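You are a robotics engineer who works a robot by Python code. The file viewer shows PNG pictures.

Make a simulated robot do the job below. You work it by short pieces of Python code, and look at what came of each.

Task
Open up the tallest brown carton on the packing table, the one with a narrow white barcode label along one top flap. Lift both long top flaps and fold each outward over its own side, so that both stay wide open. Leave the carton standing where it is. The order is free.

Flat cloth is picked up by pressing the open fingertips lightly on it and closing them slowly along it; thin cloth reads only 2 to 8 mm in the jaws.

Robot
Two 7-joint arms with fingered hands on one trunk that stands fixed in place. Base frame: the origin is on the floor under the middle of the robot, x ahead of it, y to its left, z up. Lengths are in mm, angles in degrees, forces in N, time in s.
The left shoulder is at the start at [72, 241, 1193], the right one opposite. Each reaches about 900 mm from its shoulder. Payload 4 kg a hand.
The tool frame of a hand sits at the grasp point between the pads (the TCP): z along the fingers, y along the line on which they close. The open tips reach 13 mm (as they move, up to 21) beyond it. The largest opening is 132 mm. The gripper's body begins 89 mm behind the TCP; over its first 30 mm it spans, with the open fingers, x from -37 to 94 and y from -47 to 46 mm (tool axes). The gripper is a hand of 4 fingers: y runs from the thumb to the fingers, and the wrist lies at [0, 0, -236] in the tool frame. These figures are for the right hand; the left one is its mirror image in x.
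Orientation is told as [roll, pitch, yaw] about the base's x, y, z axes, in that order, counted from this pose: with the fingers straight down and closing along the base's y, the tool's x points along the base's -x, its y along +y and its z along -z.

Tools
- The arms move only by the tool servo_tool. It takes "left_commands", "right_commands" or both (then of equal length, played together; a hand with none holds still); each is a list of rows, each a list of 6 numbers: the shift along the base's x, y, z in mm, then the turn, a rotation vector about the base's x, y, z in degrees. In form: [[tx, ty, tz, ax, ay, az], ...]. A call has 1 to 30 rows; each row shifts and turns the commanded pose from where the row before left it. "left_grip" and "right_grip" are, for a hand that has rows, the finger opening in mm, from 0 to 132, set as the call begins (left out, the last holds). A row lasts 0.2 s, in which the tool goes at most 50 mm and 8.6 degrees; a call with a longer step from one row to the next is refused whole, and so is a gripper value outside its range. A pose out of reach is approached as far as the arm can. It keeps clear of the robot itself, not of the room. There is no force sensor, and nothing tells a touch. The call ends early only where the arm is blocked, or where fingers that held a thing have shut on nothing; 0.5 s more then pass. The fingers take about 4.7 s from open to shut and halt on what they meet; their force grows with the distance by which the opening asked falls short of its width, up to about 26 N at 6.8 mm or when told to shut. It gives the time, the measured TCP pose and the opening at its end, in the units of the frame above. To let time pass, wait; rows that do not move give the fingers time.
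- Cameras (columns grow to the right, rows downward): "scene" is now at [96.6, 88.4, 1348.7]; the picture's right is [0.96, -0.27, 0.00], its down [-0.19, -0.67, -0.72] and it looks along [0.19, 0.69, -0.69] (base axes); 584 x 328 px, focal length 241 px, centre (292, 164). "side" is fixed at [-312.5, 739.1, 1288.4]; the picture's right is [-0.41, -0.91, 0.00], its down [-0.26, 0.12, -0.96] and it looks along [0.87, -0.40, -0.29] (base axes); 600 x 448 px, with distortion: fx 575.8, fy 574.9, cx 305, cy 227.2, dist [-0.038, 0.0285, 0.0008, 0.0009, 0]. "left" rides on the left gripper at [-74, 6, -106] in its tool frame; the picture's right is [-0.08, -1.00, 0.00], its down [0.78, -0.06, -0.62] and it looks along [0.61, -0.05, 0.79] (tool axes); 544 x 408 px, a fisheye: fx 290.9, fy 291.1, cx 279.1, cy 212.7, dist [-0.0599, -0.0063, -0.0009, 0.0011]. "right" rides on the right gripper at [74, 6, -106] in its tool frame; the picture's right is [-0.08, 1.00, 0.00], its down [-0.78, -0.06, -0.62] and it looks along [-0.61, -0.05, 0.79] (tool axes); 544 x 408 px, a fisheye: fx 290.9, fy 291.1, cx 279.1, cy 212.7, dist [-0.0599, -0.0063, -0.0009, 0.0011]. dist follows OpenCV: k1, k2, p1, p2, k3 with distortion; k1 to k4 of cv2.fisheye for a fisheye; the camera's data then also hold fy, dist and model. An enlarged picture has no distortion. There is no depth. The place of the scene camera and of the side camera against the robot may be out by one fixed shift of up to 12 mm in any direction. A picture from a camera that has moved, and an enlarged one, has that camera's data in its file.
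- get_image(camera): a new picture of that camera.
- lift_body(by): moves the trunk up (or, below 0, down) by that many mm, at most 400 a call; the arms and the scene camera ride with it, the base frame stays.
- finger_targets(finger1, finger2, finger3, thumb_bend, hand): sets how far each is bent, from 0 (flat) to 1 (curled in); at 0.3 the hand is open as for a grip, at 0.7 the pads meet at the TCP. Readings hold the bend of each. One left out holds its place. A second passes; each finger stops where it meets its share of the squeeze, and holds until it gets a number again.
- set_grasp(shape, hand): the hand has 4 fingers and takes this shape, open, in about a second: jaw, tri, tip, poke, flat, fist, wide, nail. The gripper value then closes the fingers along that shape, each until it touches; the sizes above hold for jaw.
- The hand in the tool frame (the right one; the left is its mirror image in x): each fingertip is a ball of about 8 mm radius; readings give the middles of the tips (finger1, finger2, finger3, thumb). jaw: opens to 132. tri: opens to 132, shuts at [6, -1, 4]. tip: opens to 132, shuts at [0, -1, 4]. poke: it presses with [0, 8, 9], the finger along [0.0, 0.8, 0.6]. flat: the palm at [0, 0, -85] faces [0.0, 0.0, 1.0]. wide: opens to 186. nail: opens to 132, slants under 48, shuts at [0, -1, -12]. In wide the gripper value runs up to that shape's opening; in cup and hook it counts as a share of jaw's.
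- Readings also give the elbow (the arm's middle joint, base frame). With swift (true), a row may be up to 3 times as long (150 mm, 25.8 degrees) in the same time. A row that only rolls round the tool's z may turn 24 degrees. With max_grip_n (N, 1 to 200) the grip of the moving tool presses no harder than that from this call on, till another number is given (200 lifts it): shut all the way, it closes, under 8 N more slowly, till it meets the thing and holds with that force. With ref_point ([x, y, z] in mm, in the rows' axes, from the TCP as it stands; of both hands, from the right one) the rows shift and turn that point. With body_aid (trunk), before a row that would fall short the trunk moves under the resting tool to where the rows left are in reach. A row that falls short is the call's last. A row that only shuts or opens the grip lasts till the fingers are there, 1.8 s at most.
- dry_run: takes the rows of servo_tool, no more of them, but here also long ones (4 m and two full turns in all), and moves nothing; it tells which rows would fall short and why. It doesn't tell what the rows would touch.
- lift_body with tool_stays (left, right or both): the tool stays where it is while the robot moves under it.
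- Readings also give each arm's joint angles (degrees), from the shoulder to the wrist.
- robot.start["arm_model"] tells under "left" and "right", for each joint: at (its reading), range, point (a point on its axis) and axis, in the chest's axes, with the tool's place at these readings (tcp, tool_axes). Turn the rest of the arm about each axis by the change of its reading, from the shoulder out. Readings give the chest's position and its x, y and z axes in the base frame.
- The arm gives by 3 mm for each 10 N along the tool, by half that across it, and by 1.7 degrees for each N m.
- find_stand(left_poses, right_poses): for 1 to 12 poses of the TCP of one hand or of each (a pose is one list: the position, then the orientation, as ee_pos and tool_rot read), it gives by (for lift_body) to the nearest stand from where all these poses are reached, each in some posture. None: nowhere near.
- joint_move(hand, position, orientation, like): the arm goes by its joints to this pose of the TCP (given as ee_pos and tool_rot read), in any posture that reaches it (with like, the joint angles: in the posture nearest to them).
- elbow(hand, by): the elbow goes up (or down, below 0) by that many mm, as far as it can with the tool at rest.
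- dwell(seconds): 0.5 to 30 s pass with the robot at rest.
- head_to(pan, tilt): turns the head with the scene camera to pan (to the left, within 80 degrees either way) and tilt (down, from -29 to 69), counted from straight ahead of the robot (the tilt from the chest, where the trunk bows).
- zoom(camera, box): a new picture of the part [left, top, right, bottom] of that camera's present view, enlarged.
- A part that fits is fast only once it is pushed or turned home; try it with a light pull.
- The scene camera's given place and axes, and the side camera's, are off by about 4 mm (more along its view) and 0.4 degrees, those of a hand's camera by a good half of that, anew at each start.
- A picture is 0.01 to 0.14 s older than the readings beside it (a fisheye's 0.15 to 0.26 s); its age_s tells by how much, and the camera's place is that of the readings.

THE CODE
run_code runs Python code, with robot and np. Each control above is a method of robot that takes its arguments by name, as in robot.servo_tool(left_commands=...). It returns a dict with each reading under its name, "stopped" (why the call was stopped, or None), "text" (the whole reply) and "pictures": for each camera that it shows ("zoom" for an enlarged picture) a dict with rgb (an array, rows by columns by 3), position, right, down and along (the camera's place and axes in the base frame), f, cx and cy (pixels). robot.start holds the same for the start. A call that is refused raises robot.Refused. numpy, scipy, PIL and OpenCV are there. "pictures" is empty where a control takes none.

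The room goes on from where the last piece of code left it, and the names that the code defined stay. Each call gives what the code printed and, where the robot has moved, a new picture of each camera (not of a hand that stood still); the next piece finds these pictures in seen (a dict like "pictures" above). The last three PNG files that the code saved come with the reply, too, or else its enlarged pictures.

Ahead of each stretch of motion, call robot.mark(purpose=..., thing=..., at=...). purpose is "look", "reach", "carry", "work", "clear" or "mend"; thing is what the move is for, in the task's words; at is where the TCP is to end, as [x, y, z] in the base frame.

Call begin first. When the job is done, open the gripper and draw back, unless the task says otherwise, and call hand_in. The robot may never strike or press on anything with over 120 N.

Request:
begin()

```text
The code runs in /workdir/runs/start0.
time: 0.0
left_ee_pos: [327.5, 450.8, 1171.4]
left_tool_rot: [0.0, 0.1, 0.0]
left_gripper_width: 131.9
left_shape: jaw
left_bend: [0.3, 0.3, 0.3, 0.3]
left_fingertips: [[-22.7, 73.8, 5.4], [0.1, 73.9, 5.0], [22.9, 73.4, 4.9], [-0.3, -75.7, 4.6]]
left_joint angles: [168.5, -13.3, -55.5, 117.7, 23.2, -65.5, 26.1]
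left_elbow: [187.3, 185.2, 1512.1]
right_ee_pos: [458.8, 31.8, 1154.9]
right_tool_rot: [0.1, 0.0, 0.0]
right_gripper_width: 132.1
right_shape: jaw
right_bend: [0.3, 0.3, 0.3, 0.3]
right_fingertips: [[22.5, 74.7, 4.8], [0.5, 73.8, 5.3], [-22.6, 73.8, 4.8], [0.0, -75.5, 3.8]]
right_joint angles: [154.5, -2.3, 47.7, 89.5, -22.1, -69.0, -37.6]
right_elbow: [260.9, -206.1, 1479.2]
trunk travel left (down, up): [-206.0, 145.0]
chest position: [52.3, 1.0, 1194.8]
chest axes: [[0.9962, 0.0, -0.0867], [0.0, 1.0, 0.0], [0.0867, 0.0, 0.9962]]
head pan, tilt: [74.3, 43.8]
at 0 s; pictures: scene, right, left, side
```

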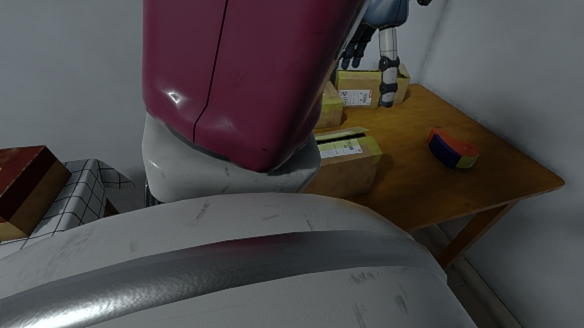

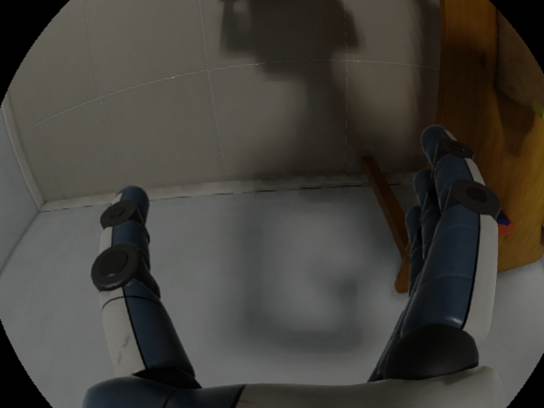

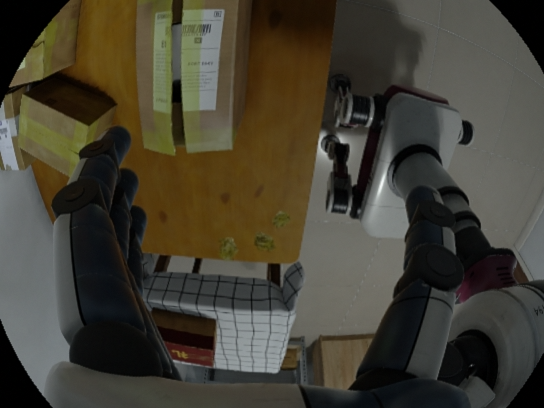

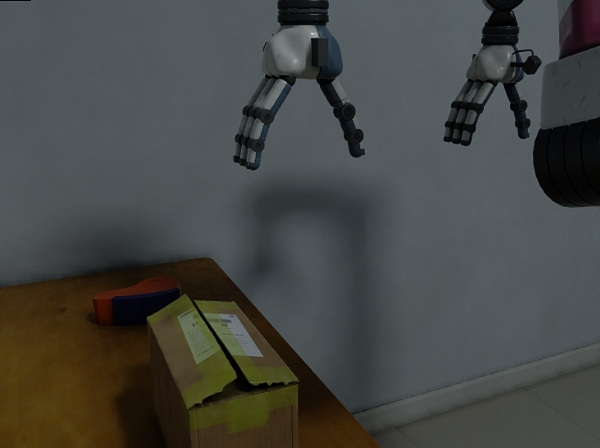

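```python
import cv2, os
from PIL import Image
print(os.getcwd())
print(robot.start.keys())
for k,v in robot.start['pictures'].items():
    print(k, {a:(b if a!='rgb' else b.shape) for a,b in v.items()})
print(robot.start['arm_model'])
def save(img,name,s=2,g=0.7):
    a=(255*(img/255.)**g).astype(np.uint8)
    a=cv2.resize(a,None,fx=s,fy=s,interpolation=cv2.INTER_CUBIC)
    Image.fromarray(a).save(name)
P0=robot.start['pictures']
save(P0['scene']['rgb'],'scene0.png'); save(P0['left']['rgb'],'left0.png'); save(P0['side']['rgb'],'side0.png')
```

```text
/workdir/runs/start0
dict_keys(['stopped', 'text', 'time', 'left_ee_pos', 'left_tool_rot', 'left_gripper_width', 'left_shape', 'left_bend', 'left_fingertips', 'left_joint angles', 'left_elbow', 'right_ee_pos', 'right_tool_rot', 'right_gripper_width', 'right_shape', 'right_bend', 'right_fingertips', 'right_joint angles', 'right_elbow', 'trunk travel left (down, up)', 'chest position', 'chest axes', 'head pan, tilt', 'pictures', 'arm_model'])
scene {'position': array([  96.6,   88.4, 1348.7]), 'right': array([ 0.9629, -0.27  ,  0.    ]), 'down': array([-0.187 , -0.6669, -0.7213]), 'along': array([ 0.1947,  0.6945, -0.6927]), 'f': 241.1, 'cx': 292.0, 'cy': 164.0, 'age_s': 0.036, 'rgb': (328, 584, 3)}
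right {'position': array([ 384.8,   37. , 1259.9]), 'right': array([ 7.850e-02,  9.969e-01, -6.000e-04]), 'down': array([ 0.7843, -0.0614,  0.6173]), 'along': array([ 0.6154, -0.0489, -0.7866]), 'f': 290.9, 'cx': 279.1, 'cy': 212.7, 'fy': 291.1, 'dist': array([-0.0599, -0.0063, -0.0009,  0.0011]), 'model': 'fisheye', 'age_s': 0.208, 'rgb': (408, 544, 3)}
left {'position': array([ 401.9,  455.8, 1277.9]), 'right': array([ 7.68e-02, -9.97e-01,  5.00e-04]), 'down': array([-0.7848, -0.0602,  0.6169]), 'along': array([-0.615 , -0.0477, -0.7871]), 'f': 290.9, 'cx': 279.1, 'cy': 212.7, 'fy': 291.1, 'dist': array([-0.0599, -0.0063, -0.0009,  0.0011]), 'model': 'fisheye', 'age_s': 0.214, 'rgb': (408, 544, 3)}
side {'position': array([-312.5,  739.1, 1288.4]), 'right': array([-0.4126, -0.9109,  0.    ]), 'down': array([-0.2632,  0.1192, -0.9573]), 'along': array([ 0.872, -0.395, -0.289]), 'f': 575.8, 'cx': 305.0, 'cy': 227.2, 'fy': 574.9, 'dist': array([-0.038 ,  0.0285,  0.0008,  0.0009,  0.    ]), 'model': 'radial', 'age_s': 0.079, 'rgb': (448, 600, 3)}
{'left': {'at': [168.48, -13.32, -55.53, 117.67, 23.22, -65.52, 26.08], 'range': [[-66.0, 170.0], [-23.0, 147.0], [-147.0, 147.0], [2.0, 144.0], [-164.0, 164.0], [-115.0, 115.0], [-172.0, 172.0]], 'point': [[20.0, 170.2, 0.0], [20.0, 241.2, 0.0], [40.0, 217.5, 98.2], [104.7, 186.5, 329.5], [162.4, 274.5, 317.9], [256.0, 450.6, 236.5], [260.7, 450.6, 181.7]], 'axis': [[0.0, -1.0, 0.0], [-0.9799, 0.0, 0.1996], [-0.1943, 0.2304, -0.9535], [-0.7818, 0.5507, 0.2924], [-0.4345, -0.8175, 0.3779], [0.8948, -0.4397, 0.0776], [-0.0866, -0.0003, 0.9962]], 'slides': [False, False, False, False, False, False, False], 'tcp': [276.4, 450.7, 1.0], 'tool_axes': [[-0.9962, 0.0001, -0.0866], [0.0001, 1.0, 0.0003], [0.0866, 0.0003, -0.9962]]}, 'right':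 {'at': [154.54, -2.33, 47.69, 89.45, -22.09, -68.99, -37.63], 'range': [[-66.0, 170.0], [-23.0, 147.0], [-147.0, 147.0], [2.0, 144.0], [-164.0, 164.0], [-115.0, 115.0], [-172.0, 172.0]], 'point': [[20.0, -170.2, 0.0], [20.0, -241.2, 0.0], [64.2, -237.0, 92.9], [185.5, -204.8, 300.0], [259.1, -128.8, 296.3], [388.2, 30.4, 230.0], [392.9, 30.4, 175.2]], 'axis': [[0.0, -1.0, 0.0], [0.9029, 0.0, -0.4299], [0.4295, 0.0406, 0.9022], [-0.6794, 0.6726, 0.2932], [0.599, 0.7393, -0.3078], [0.7889, -0.6106, 0.0687], [0.0867, 0.0, -0.9962]], 'slides': [False, False, False, False, False, False, False], 'tcp': [408.6, 30.4, -5.4], 'tool_axes': [[-0.9962, 0.0001, -0.0867], [0.0001, 1.0, 0.0], [0.0867, 0.0, -0.9962]]}}
at 0 s; pictures: scene0.png, left0.png, side0.png
```

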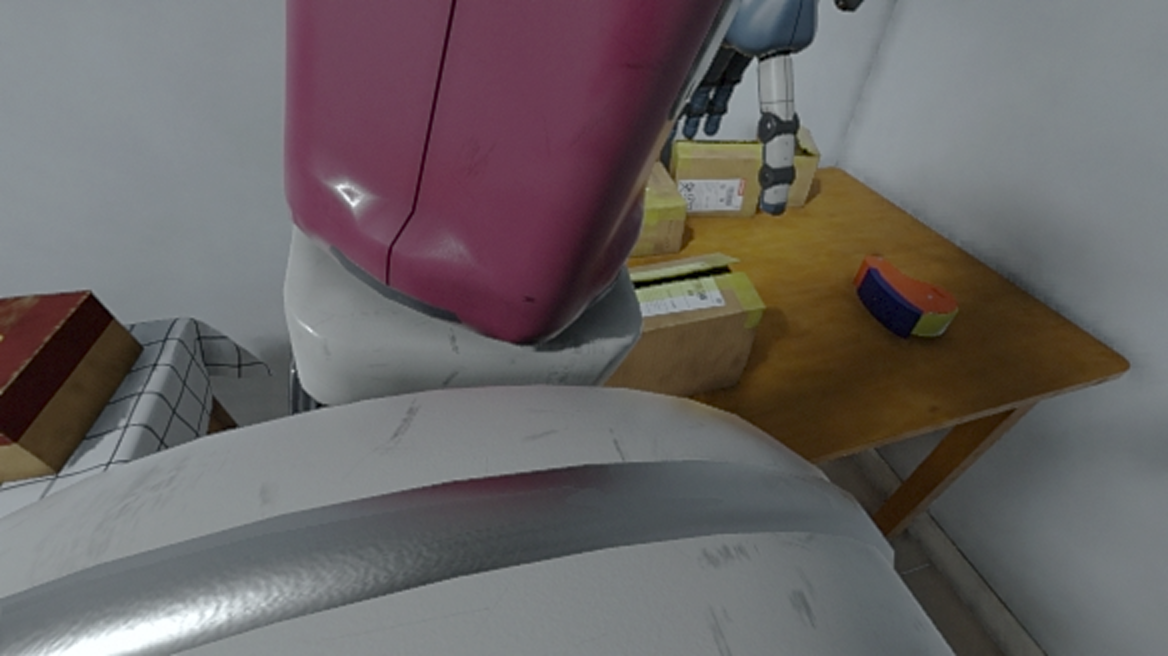

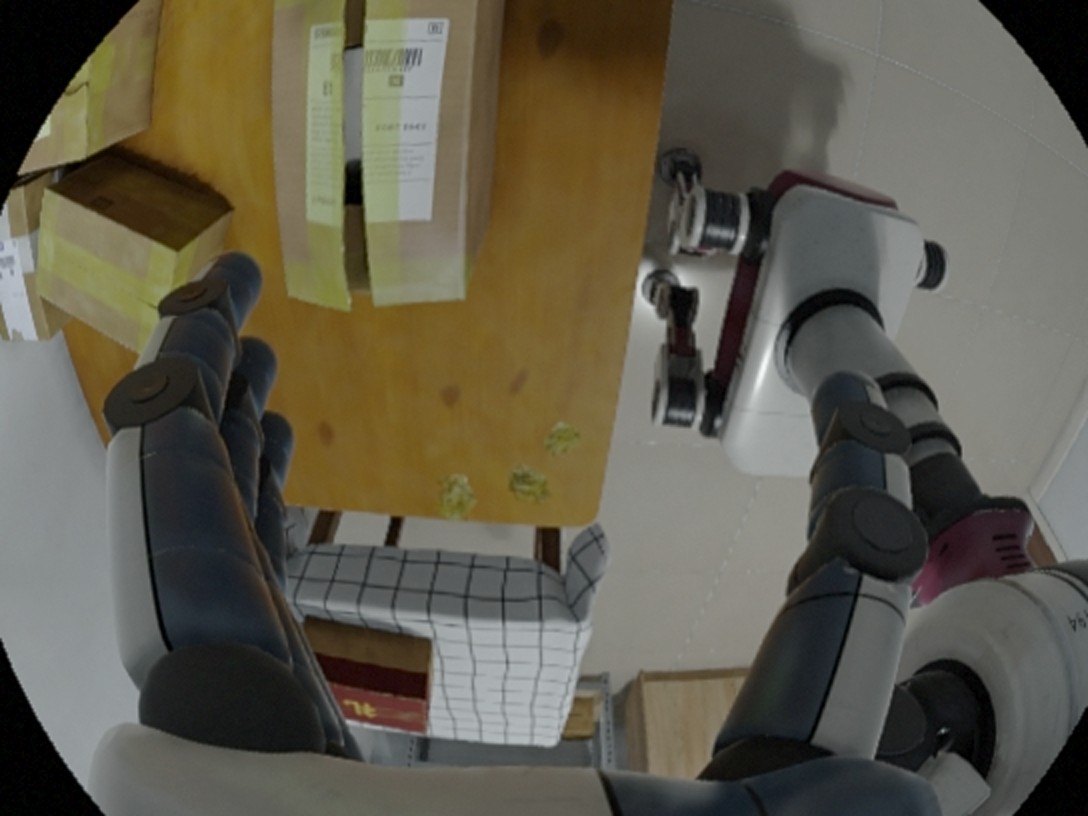

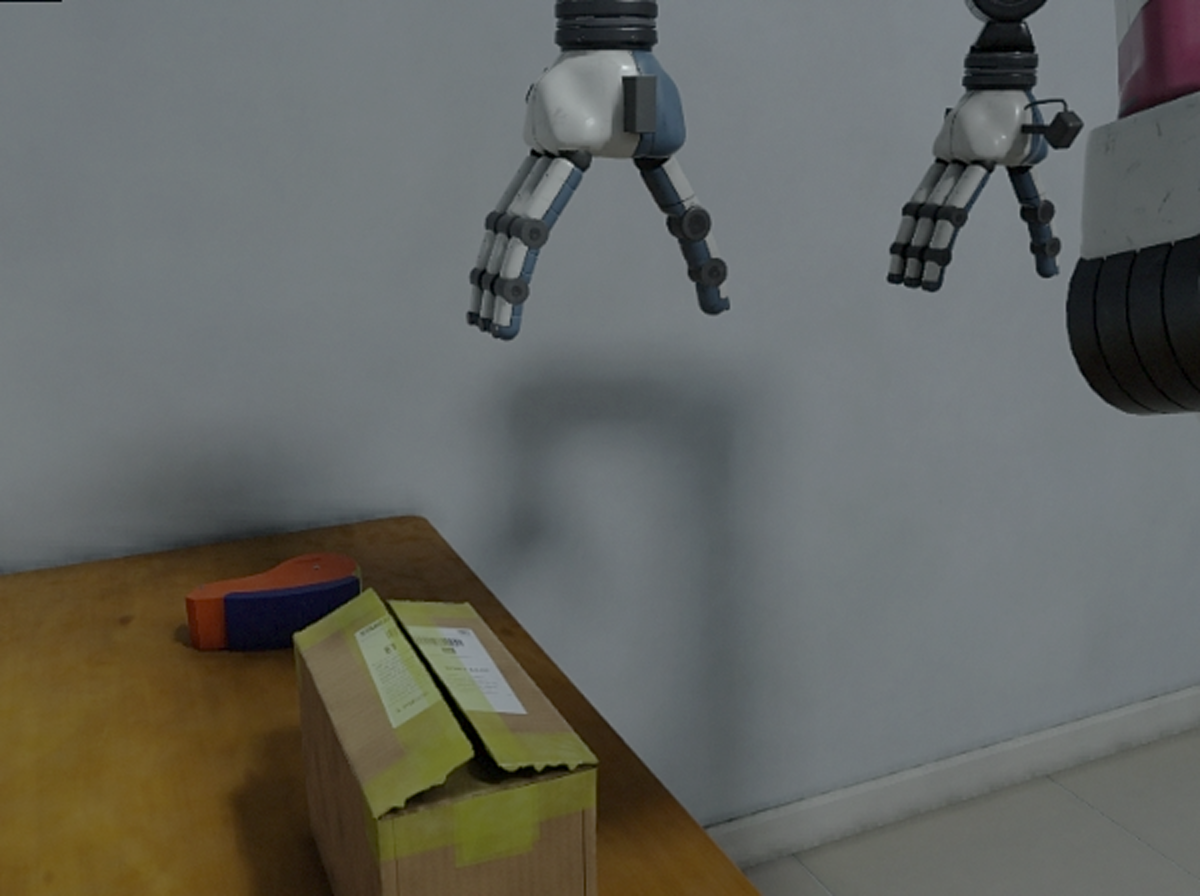

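```python
Z={}
def zoom(cam,box,name,g=0.7,s=1):
    r=robot.zoom(camera=cam,box=box)
    p=r['pictures']['zoom']; Z[name]=p
    save(p['rgb'],name+'.png',s=s,g=g)
    print(name,{a:(b if a!='rgb' else b.shape) for a,b in p.items()})
    return p
zoom('side',[110,270,340,442],'zs1',s=2)
zoom('left',[100,0,320,165],'zl1',s=2)
zoom('scene',[290,50,450,210],'zc1',s=2)
```

```text
zs1 {'position': array([-312.5,  739.1, 1288.4]), 'right': array([-0.4126, -0.9109,  0.    ]), 'down': array([-0.2632,  0.1192, -0.9573]), 'along': array([ 0.872, -0.395, -0.289]), 'f': 1479.6, 'cx': 507.5, 'cy': -110.3, 'age_s': 0.079, 'rgb': (447, 600, 3)}
zl1 {'position': array([ 401.9,  455.8, 1277.9]), 'right': array([ 7.68e-02, -9.97e-01,  5.00e-04]), 'down': array([-0.7848, -0.0602,  0.6169]), 'along': array([-0.615 , -0.0477, -0.7871]), 'f': 434.8, 'cx': 463.5, 'cy': 583.3, 'age_s': 0.214, 'rgb': (544, 544, 3)}
zc1 {'position': array([  96.6,   88.4, 1348.7]), 'right': array([ 0.9629, -0.27  ,  0.    ]), 'down': array([-0.187 , -0.6669, -0.7213]), 'along': array([ 0.1947,  0.6945, -0.6927]), 'f': 494.2, 'cx': 132.1, 'cy': 233.7, 'age_s': 0.036, 'rgb': (328, 584, 3)}
at 0 s; pictures: zs1.png, zl1.png, zc1.png
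```

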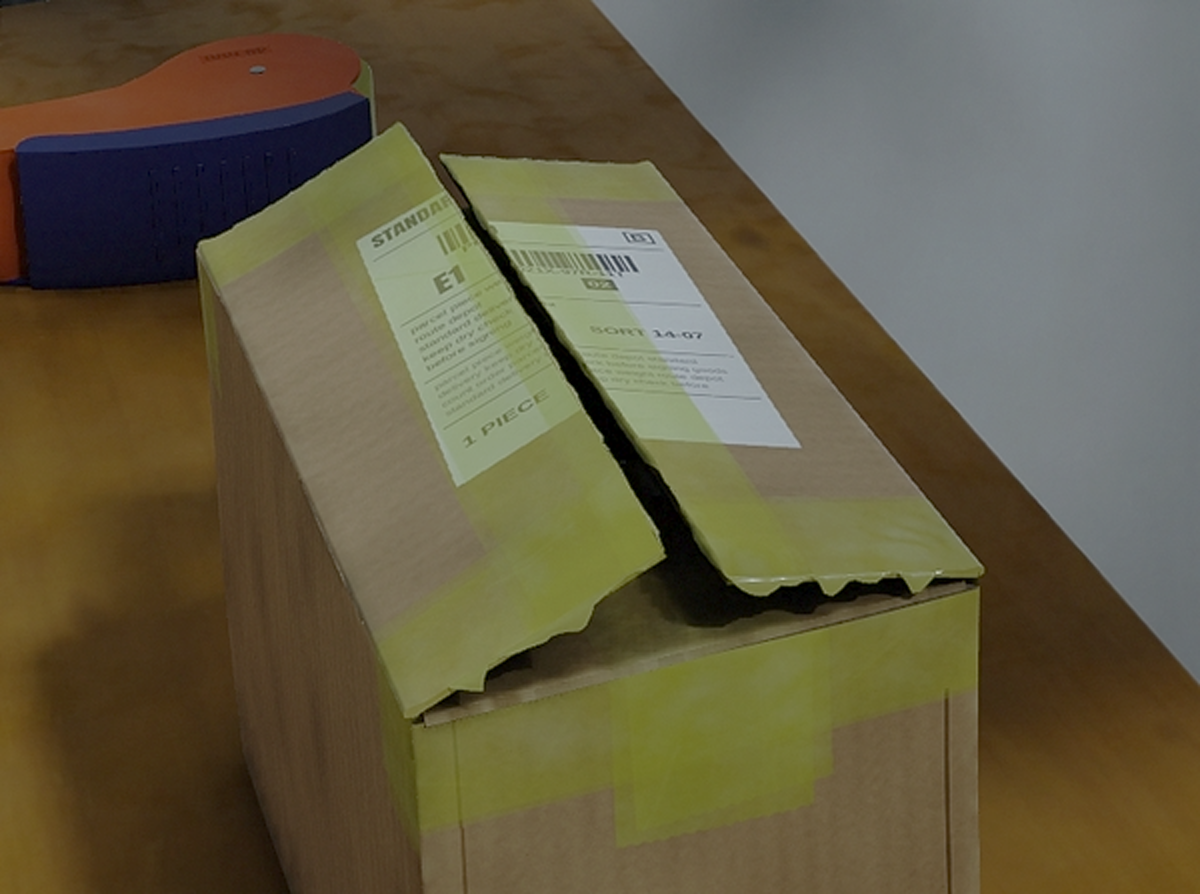

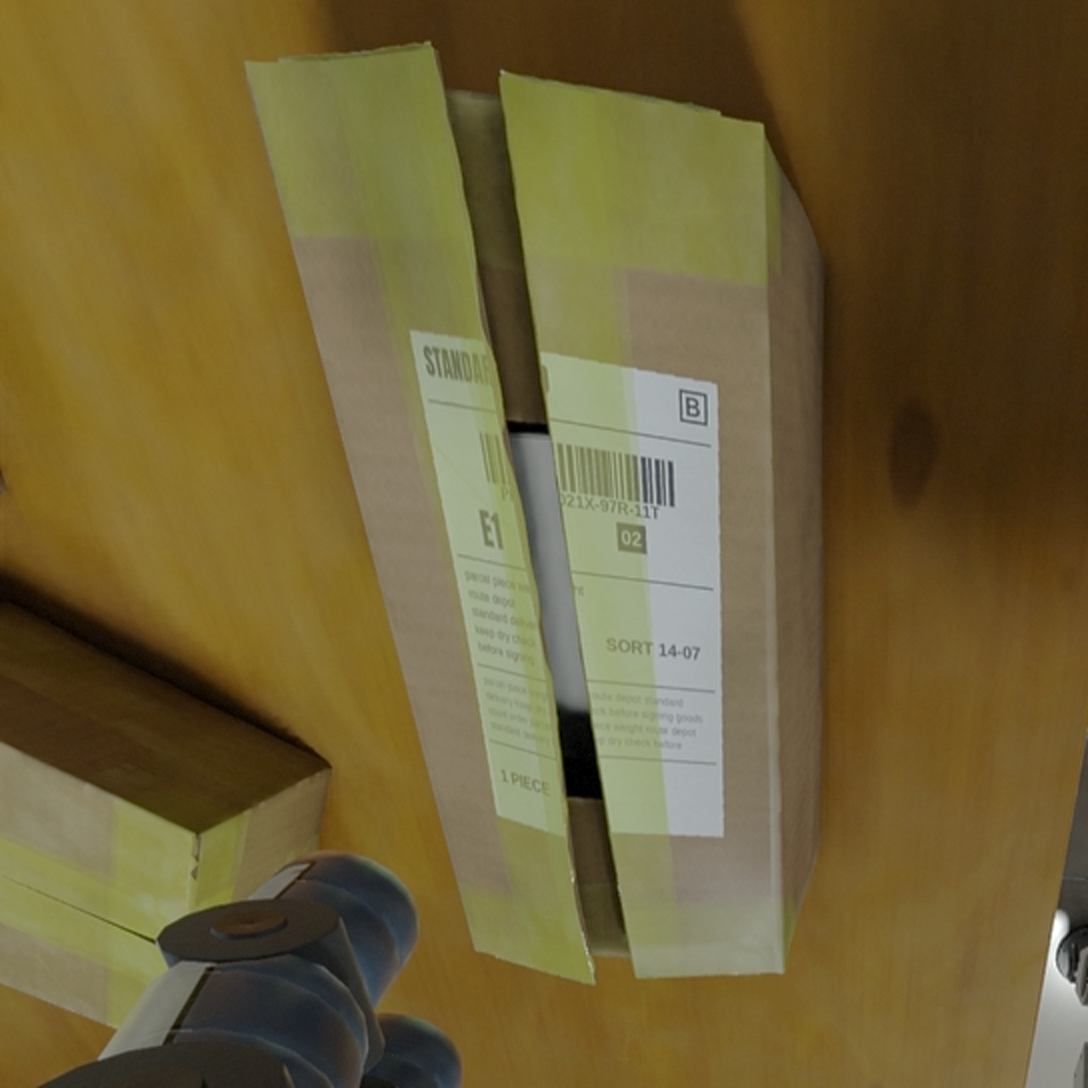

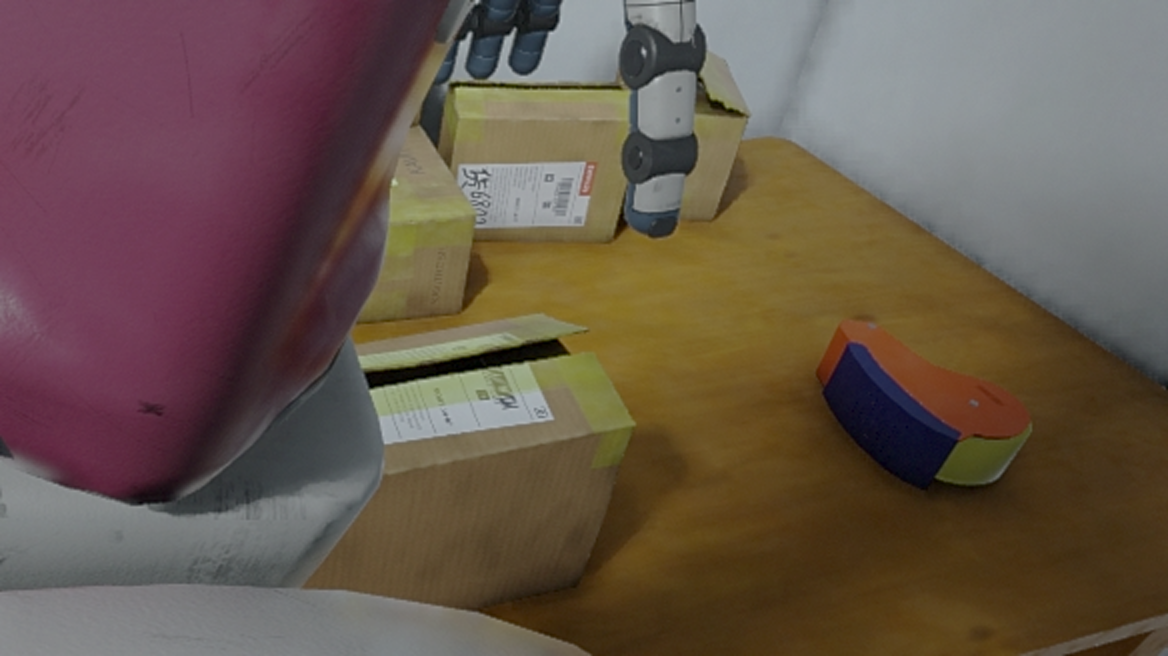

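```python
def ray(p,u,v):
    f=p['f'];fy=p.get('fy',f)
    K=np.array([[f,0,p['cx']],[0,fy,p['cy']],[0,0,1]])
    pt=np.array([[[u,v]]],float)
    m=p.get('model')
    if m=='fisheye': x,y=cv2.fisheye.undistortPoints(pt,K,np.array(p['dist']))[0,0]
    elif m=='radial': x,y=cv2.undistortPoints(pt,K,np.array(p['dist']))[0,0]
    else: x,y=(u-p['cx'])/f,(v-p['cy'])/fy
    d=x*np.array(p['right'])+y*np.array(p['down'])+np.array(p['along'])
    return np.array(p['position'],float),d/np.linalg.norm(d)
def proj(p,X):
    X=np.atleast_2d(np.array(X,float))-p['position']
    c=np.stack([X@p['right'],X@p['down'],X@p['along']],1)
    f=p['f'];fy=p.get('fy',f)
    K=np.array([[f,0,p['cx']],[0,fy,p['cy']],[0,0,1]])
    m=p.get('model')
    if m=='fisheye': return cv2.fisheye.projectPoints(c[None],np.zeros(3),np.zeros(3),K,np.array(p['dist']))[0][0]
    return cv2.projectPoints(c,np.zeros(3),np.zeros(3),K,np.array(p['dist']) if m else None)[0][:,0]
def tri(*rs):
    A=np.zeros((3,3));b=np.zeros(3)
    for o,d in rs:
        M=np.eye(3)-np.outer(d,d);A+=M;b+=M@o
    X=np.linalg.solve(A,b)
    return X.round(1),[round(float(np.linalg.norm(np.cross(X-o,d))),1) for o,d in rs]
def onz(r,z):
    o,d=r;return (o+d*(z-o[2])/d[2]).round(1)
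def R2(n,u,v,s=2): return ray(Z[n],u/s,v/s)
pts={'farhinge_+x':[('zs1',198,243),('zl1',246,62),('zc1',588,330)],
'fartip_+x':[('zs1',400,122),('zl1',431,42),('zc1',541,314)],
'neartip_+x':[('zs1',440,155),('zl1',500,71),('zc1',594,352)],
'nearhinge_+x':[('zs1',650,162),('zl1',763,123),('zc1',635,424)],
'farhinge_-x':[('zs1',408,717),('zl1',475,950)],
'fartip_-x':[('zs1',664,555),('zl1',595,984)],
'neartip_-x':[('zs1',730,580),('zl1',636,978)],
'nearhinge_-x':[('zs1',984,572),('zl1',784,973)],
'nearbottom_+x':[('zl1',824,258),('zc1',579,585)],
}
C={}
for k,v in pts.items():
    C[k],e=tri(*[R2(*a) for a in v]);print(k,C[k],e)
print('table corner',tri(ray(P0['side'],424/2,516/2),ray(P0['scene'],1130/2,364/2)))
zoom('left',[0,0,130,190],'zl2',s=2)
zoom('scene',[310,55,420,135],'zc2',s=2)
```

```text
farhinge_+x [489.7 630.3 910.4] [5.4, 18.9, 20.5]
fartip_+x [457.5 582.6 951.8] [5.2, 17.9, 20.8]
neartip_+x [474.3 566.  931.5] [5.0, 4.5, 7.6]
nearhinge_+x [473.7 502.7 917.3] [5.5, 3.7, 7.5]
farhinge_-x [228.1 636.1 923.1] [2.6, 2.6]
fartip_-x [228.1 578.8 946.6] [1.9, 1.9]
neartip_-x [227.2 564.5 937.2] [2.0, 2.0]
nearhinge_-x [227.5 504.  923.2] [1.7, 1.7]
nearbottom_+x [476.1 506.9 732.6] [0.5, 0.5]
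table corner (array([1119. ,  362.6,  755.1]), [6.4, 6.4])
zl2 {'position': array([ 401.9,  455.8, 1277.9]), 'right': array([ 7.68e-02, -9.97e-01,  5.00e-04]), 'down': array([-0.7848, -0.0602,  0.6169]), 'along': array([-0.615 , -0.0477, -0.7871]), 'f': 264.5, 'cx': 567.0, 'cy': 567.0, 'age_s': 0.214, 'rgb': (544, 544, 3)}
zc2 {'position': array([  96.6,   88.4, 1348.7]), 'right': array([ 0.9629, -0.27  ,  0.    ]), 'down': array([-0.187 , -0.6669, -0.7213]), 'along': array([ 0.1947,  0.6945, -0.6927]), 'f': 988.5, 'cx': -7.3, 'cy': 446.9, 'age_s': 0.036, 'rgb': (328, 584, 3)}
at 0 s; pictures: zl2.png, zc2.png
```

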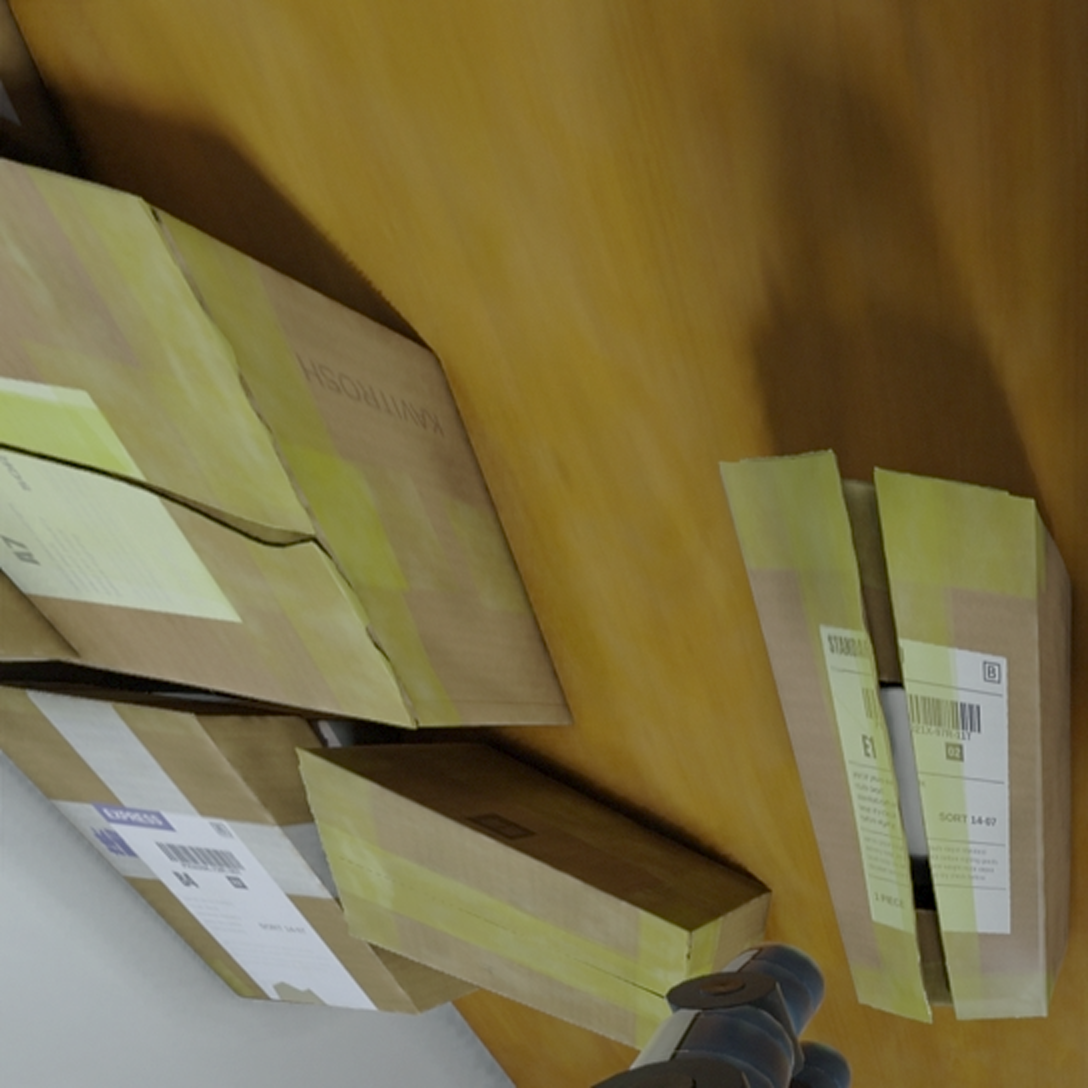

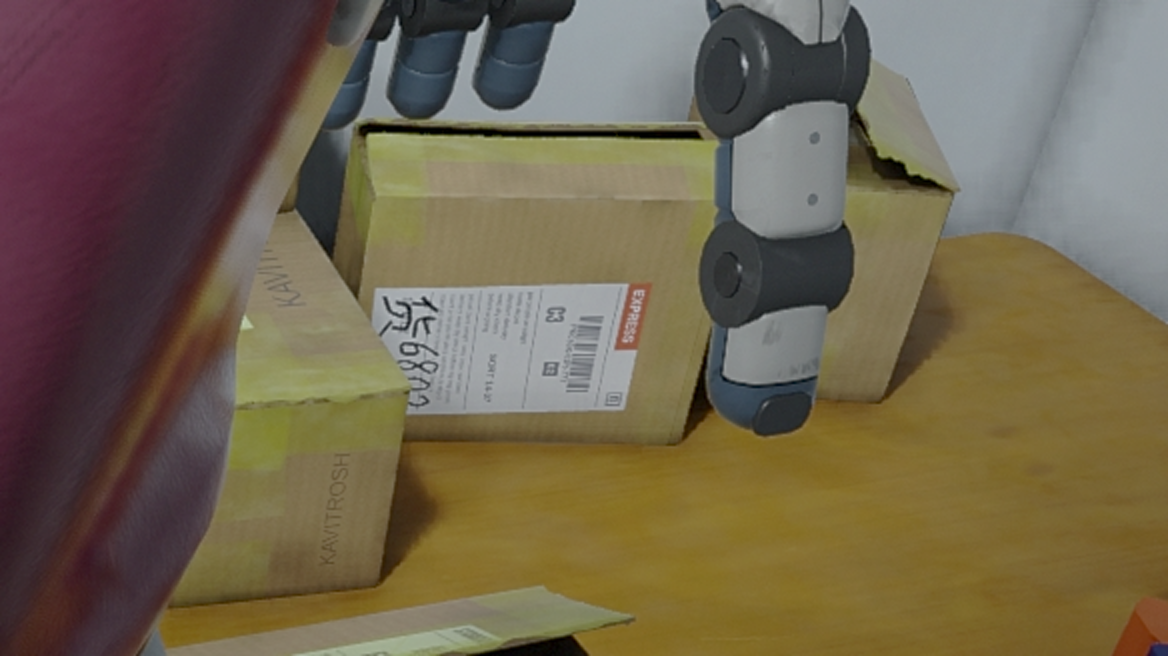

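```python
pts['farhinge_+x'][2]=('zc1',541,314); pts['fartip_+x'][2]=('zc1',588,330)
for k,v in pts.items():
    C[k],e=tri(*[R2(*a) for a in v]);print(k,C[k],e, tri(*[R2(*a) for a in v[:2]]))
def height(n,b,t,z0):
    B=onz(R2(n,*b),z0); o,d=R2(n,*t)
    s=((B-o)[:2]@d[:2])/(d[:2]@d[:2]); return B,(o+s*d).round(1)
for z0 in (735,750):
    print(z0)
    print('near',height('zc1',(579,585),(635,424),z0))
    print('kavi',height('zc2',(379,585),(409,390),z0))
    print('express',height('zc2',(680,443),(728,200),z0))
    print('right',height('zc2',(881,402),(955,191),z0))
    print('kavi l',height('zl2',(436,354),(143,198),z0),height('zl2',(572,723),(416,727),z0))
    print('small',height('zl2',(771,892),(690,931),z0))
    print('tape',onz(R2('zc1',925,488),z0),onz(R2('zc1',822,400),z0))
print(tri(R2('zc2',379,585),R2('zl2',436,354)),tri(R2('zc2',409,390),R2('zl2',143,198)))
zoom('side',[175,355,305,448],'zs2',s=2,g=0.55)
zoom('right',[400,0,544,200],'zr1',s=2,g=0.55)
```

```text
farhinge_+x [472.9 636.1 917.8] [5.2, 5.1, 8.8] (array([473.7, 636.5, 924. ]), [1.5, 1.5])
fartip_+x [474.1 577.3 943.5] [5.5, 5.2, 8.7] (array([474.8, 577.9, 949.9]), [1.8, 1.8])
neartip_+x [474.3 566.  931.5] [5.0, 4.5, 7.6] (array([474.3, 566.8, 937.7]), [1.6, 1.6])
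nearhinge_+x [473.7 502.7 917.3] [5.5, 3.7, 7.5] (array([473.8, 503.9, 923.7]), [1.2, 1.2])
farhinge_-x [228.1 636.1 923.1] [2.6, 2.6] (array([228.1, 636.1, 923.1]), [2.6, 2.6])
fartip_-x [228.1 578.8 946.6] [1.9, 1.9] (array([228.1, 578.8, 946.6]), [1.9, 1.9])
neartip_-x [227.2 564.5 937.2] [2.0, 2.0] (array([227.2, 564.5, 937.2]), [2.0, 2.0])
nearhinge_-x [227.5 504.  923.2] [1.7, 1.7] (array([227.5, 504. , 923.2]), [1.7, 1.7])
nearbottom_+x [476.1 506.9 732.6] [0.5, 0.5] (array([476.1, 506.9, 732.6]), [0.5, 0.5])
735
near (array([474.3, 505.5, 735. ]), array([474.5, 505.3, 905.9]))
kavi (array([536.3, 876.5, 735. ]), array([535.3, 877.1, 851.1]))
express (array([765.4, 961.7, 735. ]), array([757.7, 967.5, 881.5]))
right (array([906.6, 970.9, 735. ]), array([906.6, 970.9, 866.9]))
kavi l (array([542.9, 889.7, 735. ]), array([543.6, 889.5, 854.8])) (array([364.7, 909.3, 735. ]), array([363.2, 909.2, 854.5]))
small (array([245.2, 792.8, 735. ]), array([245. , 792.7, 853. ]))
tape [820.3 522.  735. ] [812.7 648.8 735. ]
750
near (array([465.1, 495.3, 750. ]), array([465.2, 495.2, 916.7]))
kavi (array([525.6, 857.3, 750. ]), array([524.6, 857.9, 863.2]))
express (array([749. , 940.4, 750. ]), array([741.5, 946. , 892.9]))
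right (array([886.8, 949.3, 750. ]), array([886.7, 949.4, 878.7]))
kavi l (array([539. , 877.7, 750. ]), array([539.7, 877.5, 866.5])) (array([365.7, 896.8, 750. ]), array([364.3, 896.7, 866.2]))
small (array([249.6, 783.5, 750. ]), array([249.3, 783.4, 864.8]))
tape [802.6 511.4 750. ] [795.2 635.1 750. ]
(array([549. , 903. , 716.1]), [2.0, 2.0]) (array([552.7, 912. , 830.8]), [2.0, 2.0])
zs2 {'position': array([-312.5,  739.1, 1288.4]), 'right': array([-0.4126, -0.9109,  0.    ]), 'down': array([-0.2632,  0.1192, -0.9573]), 'along': array([ 0.872, -0.395, -0.289]), 'f': 2639.1, 'cx': 599.9, 'cy': -580.3, 'age_s': 0.079, 'rgb': (447, 600, 3)}
zr1 {'position': array([ 384.8,   37. , 1259.9]), 'right': array([ 7.850e-02,  9.969e-01, -6.000e-04]), 'down': array([ 0.7843, -0.0614,  0.6173]), 'along': array([ 0.6154, -0.0489, -0.7866]), 'f': 259.4, 'cx': -12.3, 'cy': 555.9, 'age_s': 0.208, 'rgb': (544, 544, 3)}
at 0 s; pictures: zs2.png, zr1.png
```

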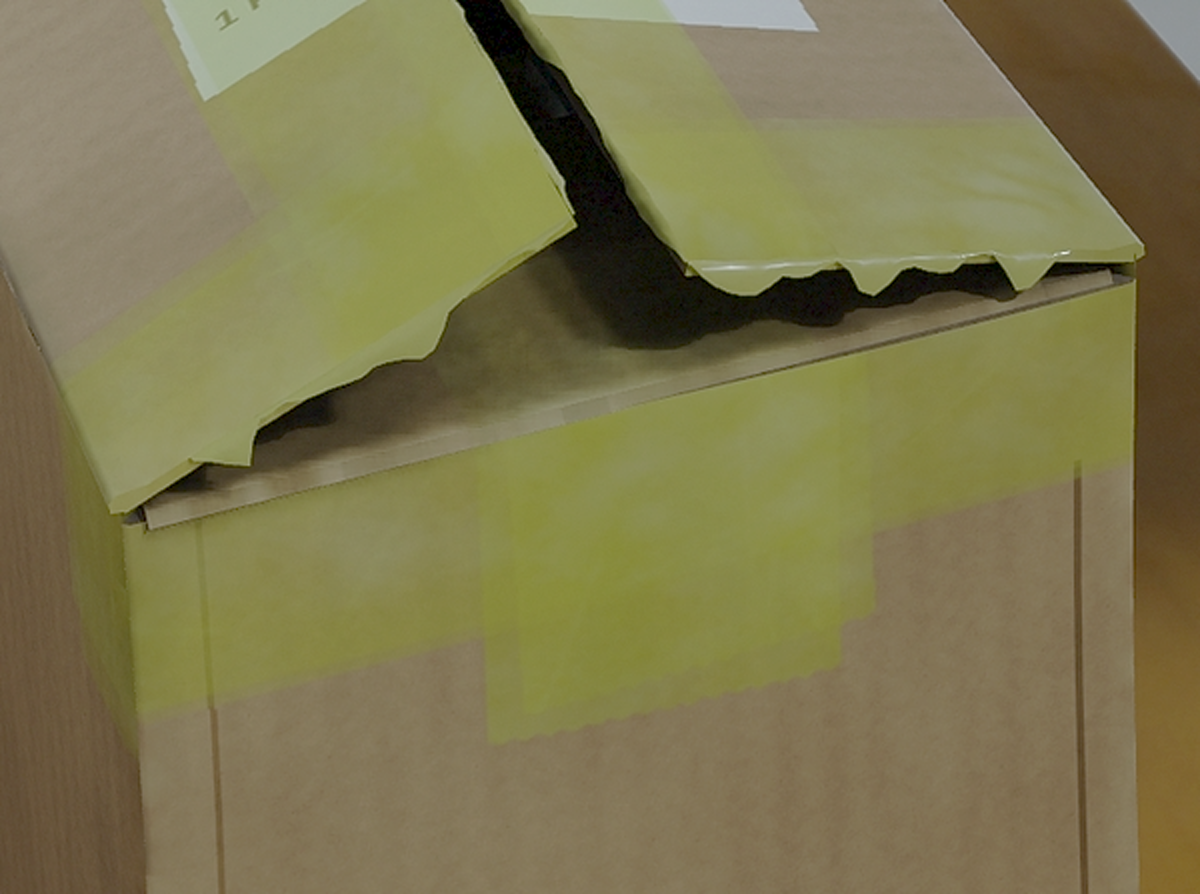

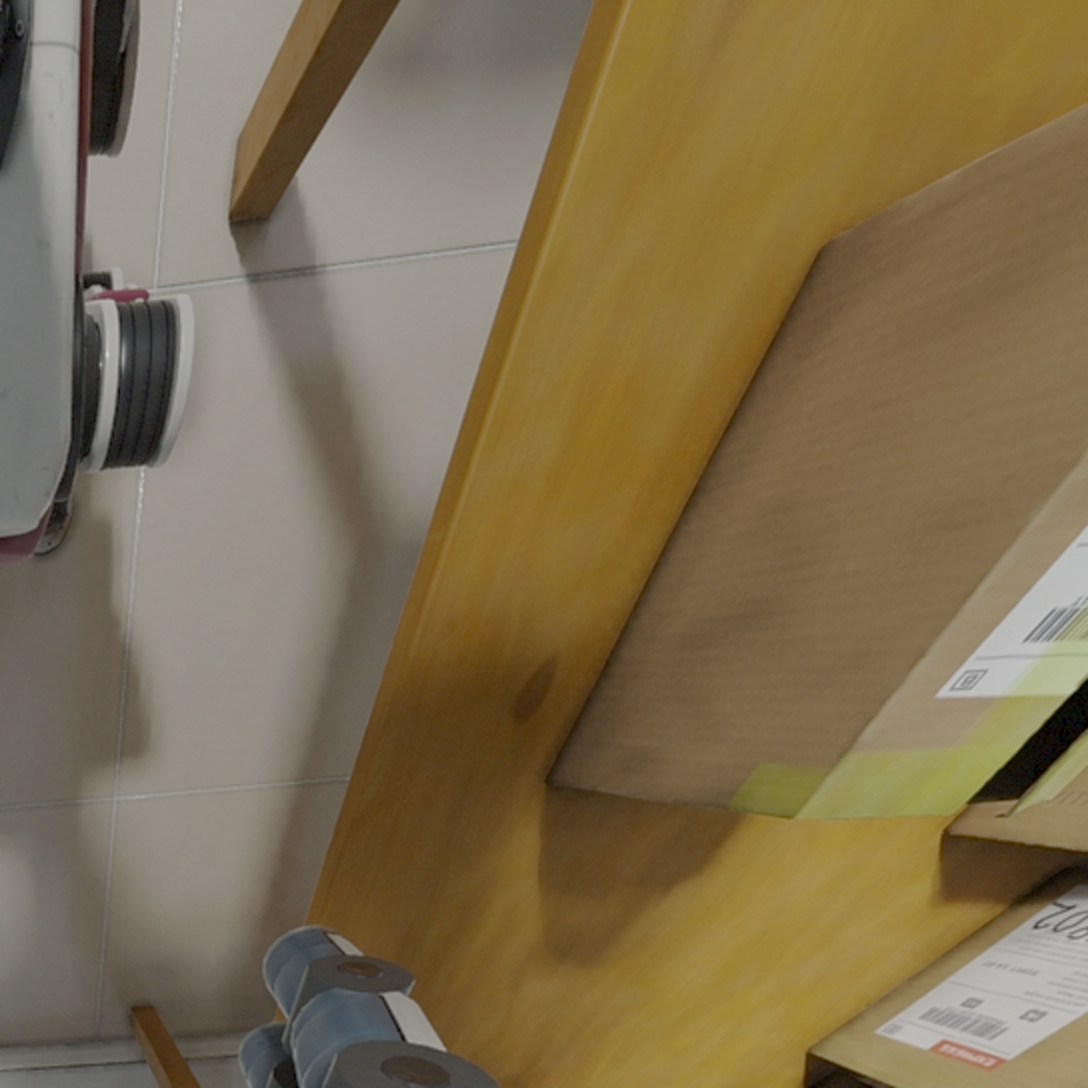

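```python
print('nearhinge+x',tri(R2('zr1',797,817),R2('zl1',763,123)),tri(R2('zr1',797,817),R2('zl1',763,123),R2('zs1',650,162)))
print('nearbottom+x',tri(R2('zr1',548,782),R2('zl1',824,258)))
print('nearbottom-x',tri(R2('zr1',822,245),R2('zl1',820,850)))
# fingertips as check on fixed cameras
from scipy.spatial.transform import Rotation as Rot
R0=np.diag([-1.,1,-1])
def Rof(rpy): return Rot.from_euler('xyz',rpy,degrees=True).as_matrix()@R0
def rpyof(R): return Rot.from_matrix(R@R0.T).as_euler('xyz',degrees=True)
def tips(r,h='left'): return np.array(r[h+'_ee_pos'])+np.array(r[h+'_fingertips'])@Rof(r[h+'_tool_rot']).T
def overlay(p,X,name,s=2,g=0.6,rad=None):
    a=(255*(p['rgb']/255.)**g).astype(np.uint8)
    a=cv2.resize(a,None,fx=s,fy=s,interpolation=cv2.INTER_CUBIC)
    for x,(u,v) in zip(np.atleast_2d(X),proj(p,X)):
        rr=3 if rad is None else int(s*p['f']*rad/((x-p['position'])@p['along']))
        cv2.circle(a,(int(u*s),int(v*s)),abs(rr),(255,0,0),1)
    Image.fromarray(a).save(name)
p=zoom('side',[190,10,410,175],'zs3'); overlay(p,tips(robot.start),'zs3.png',rad=8)
overlay(Z['zc2'],tips(robot.start),'zc2.png',rad=8)
overlay(P0['left'],tips(robot.start),'l0.png',rad=8)
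```

```text
nearhinge+x (array([474.1, 505.8, 919.1]), [1.2, 1.2]) (array([473.5, 503.6, 922.4]), [2.0, 2.0, 1.3])
nearbottom+x (array([472.8, 504.6, 754.1]), [0.8, 0.8])
nearbottom-x (array([226.2, 506.1, 752.2]), [0.3, 0.3])
zs3 {'position': array([-312.5,  739.1, 1288.4]), 'right': array([-0.4126, -0.9109,  0.    ]), 'down': array([-0.2632,  0.1192, -0.9573]), 'along': array([ 0.872, -0.395, -0.289]), 'f': 1541.6, 'cx': 313.8, 'cy': 586.7, 'age_s': 0.079, 'rgb': (447, 600, 3)}
at 0 s; pictures: zs3.png, zc2.png, l0.png
```

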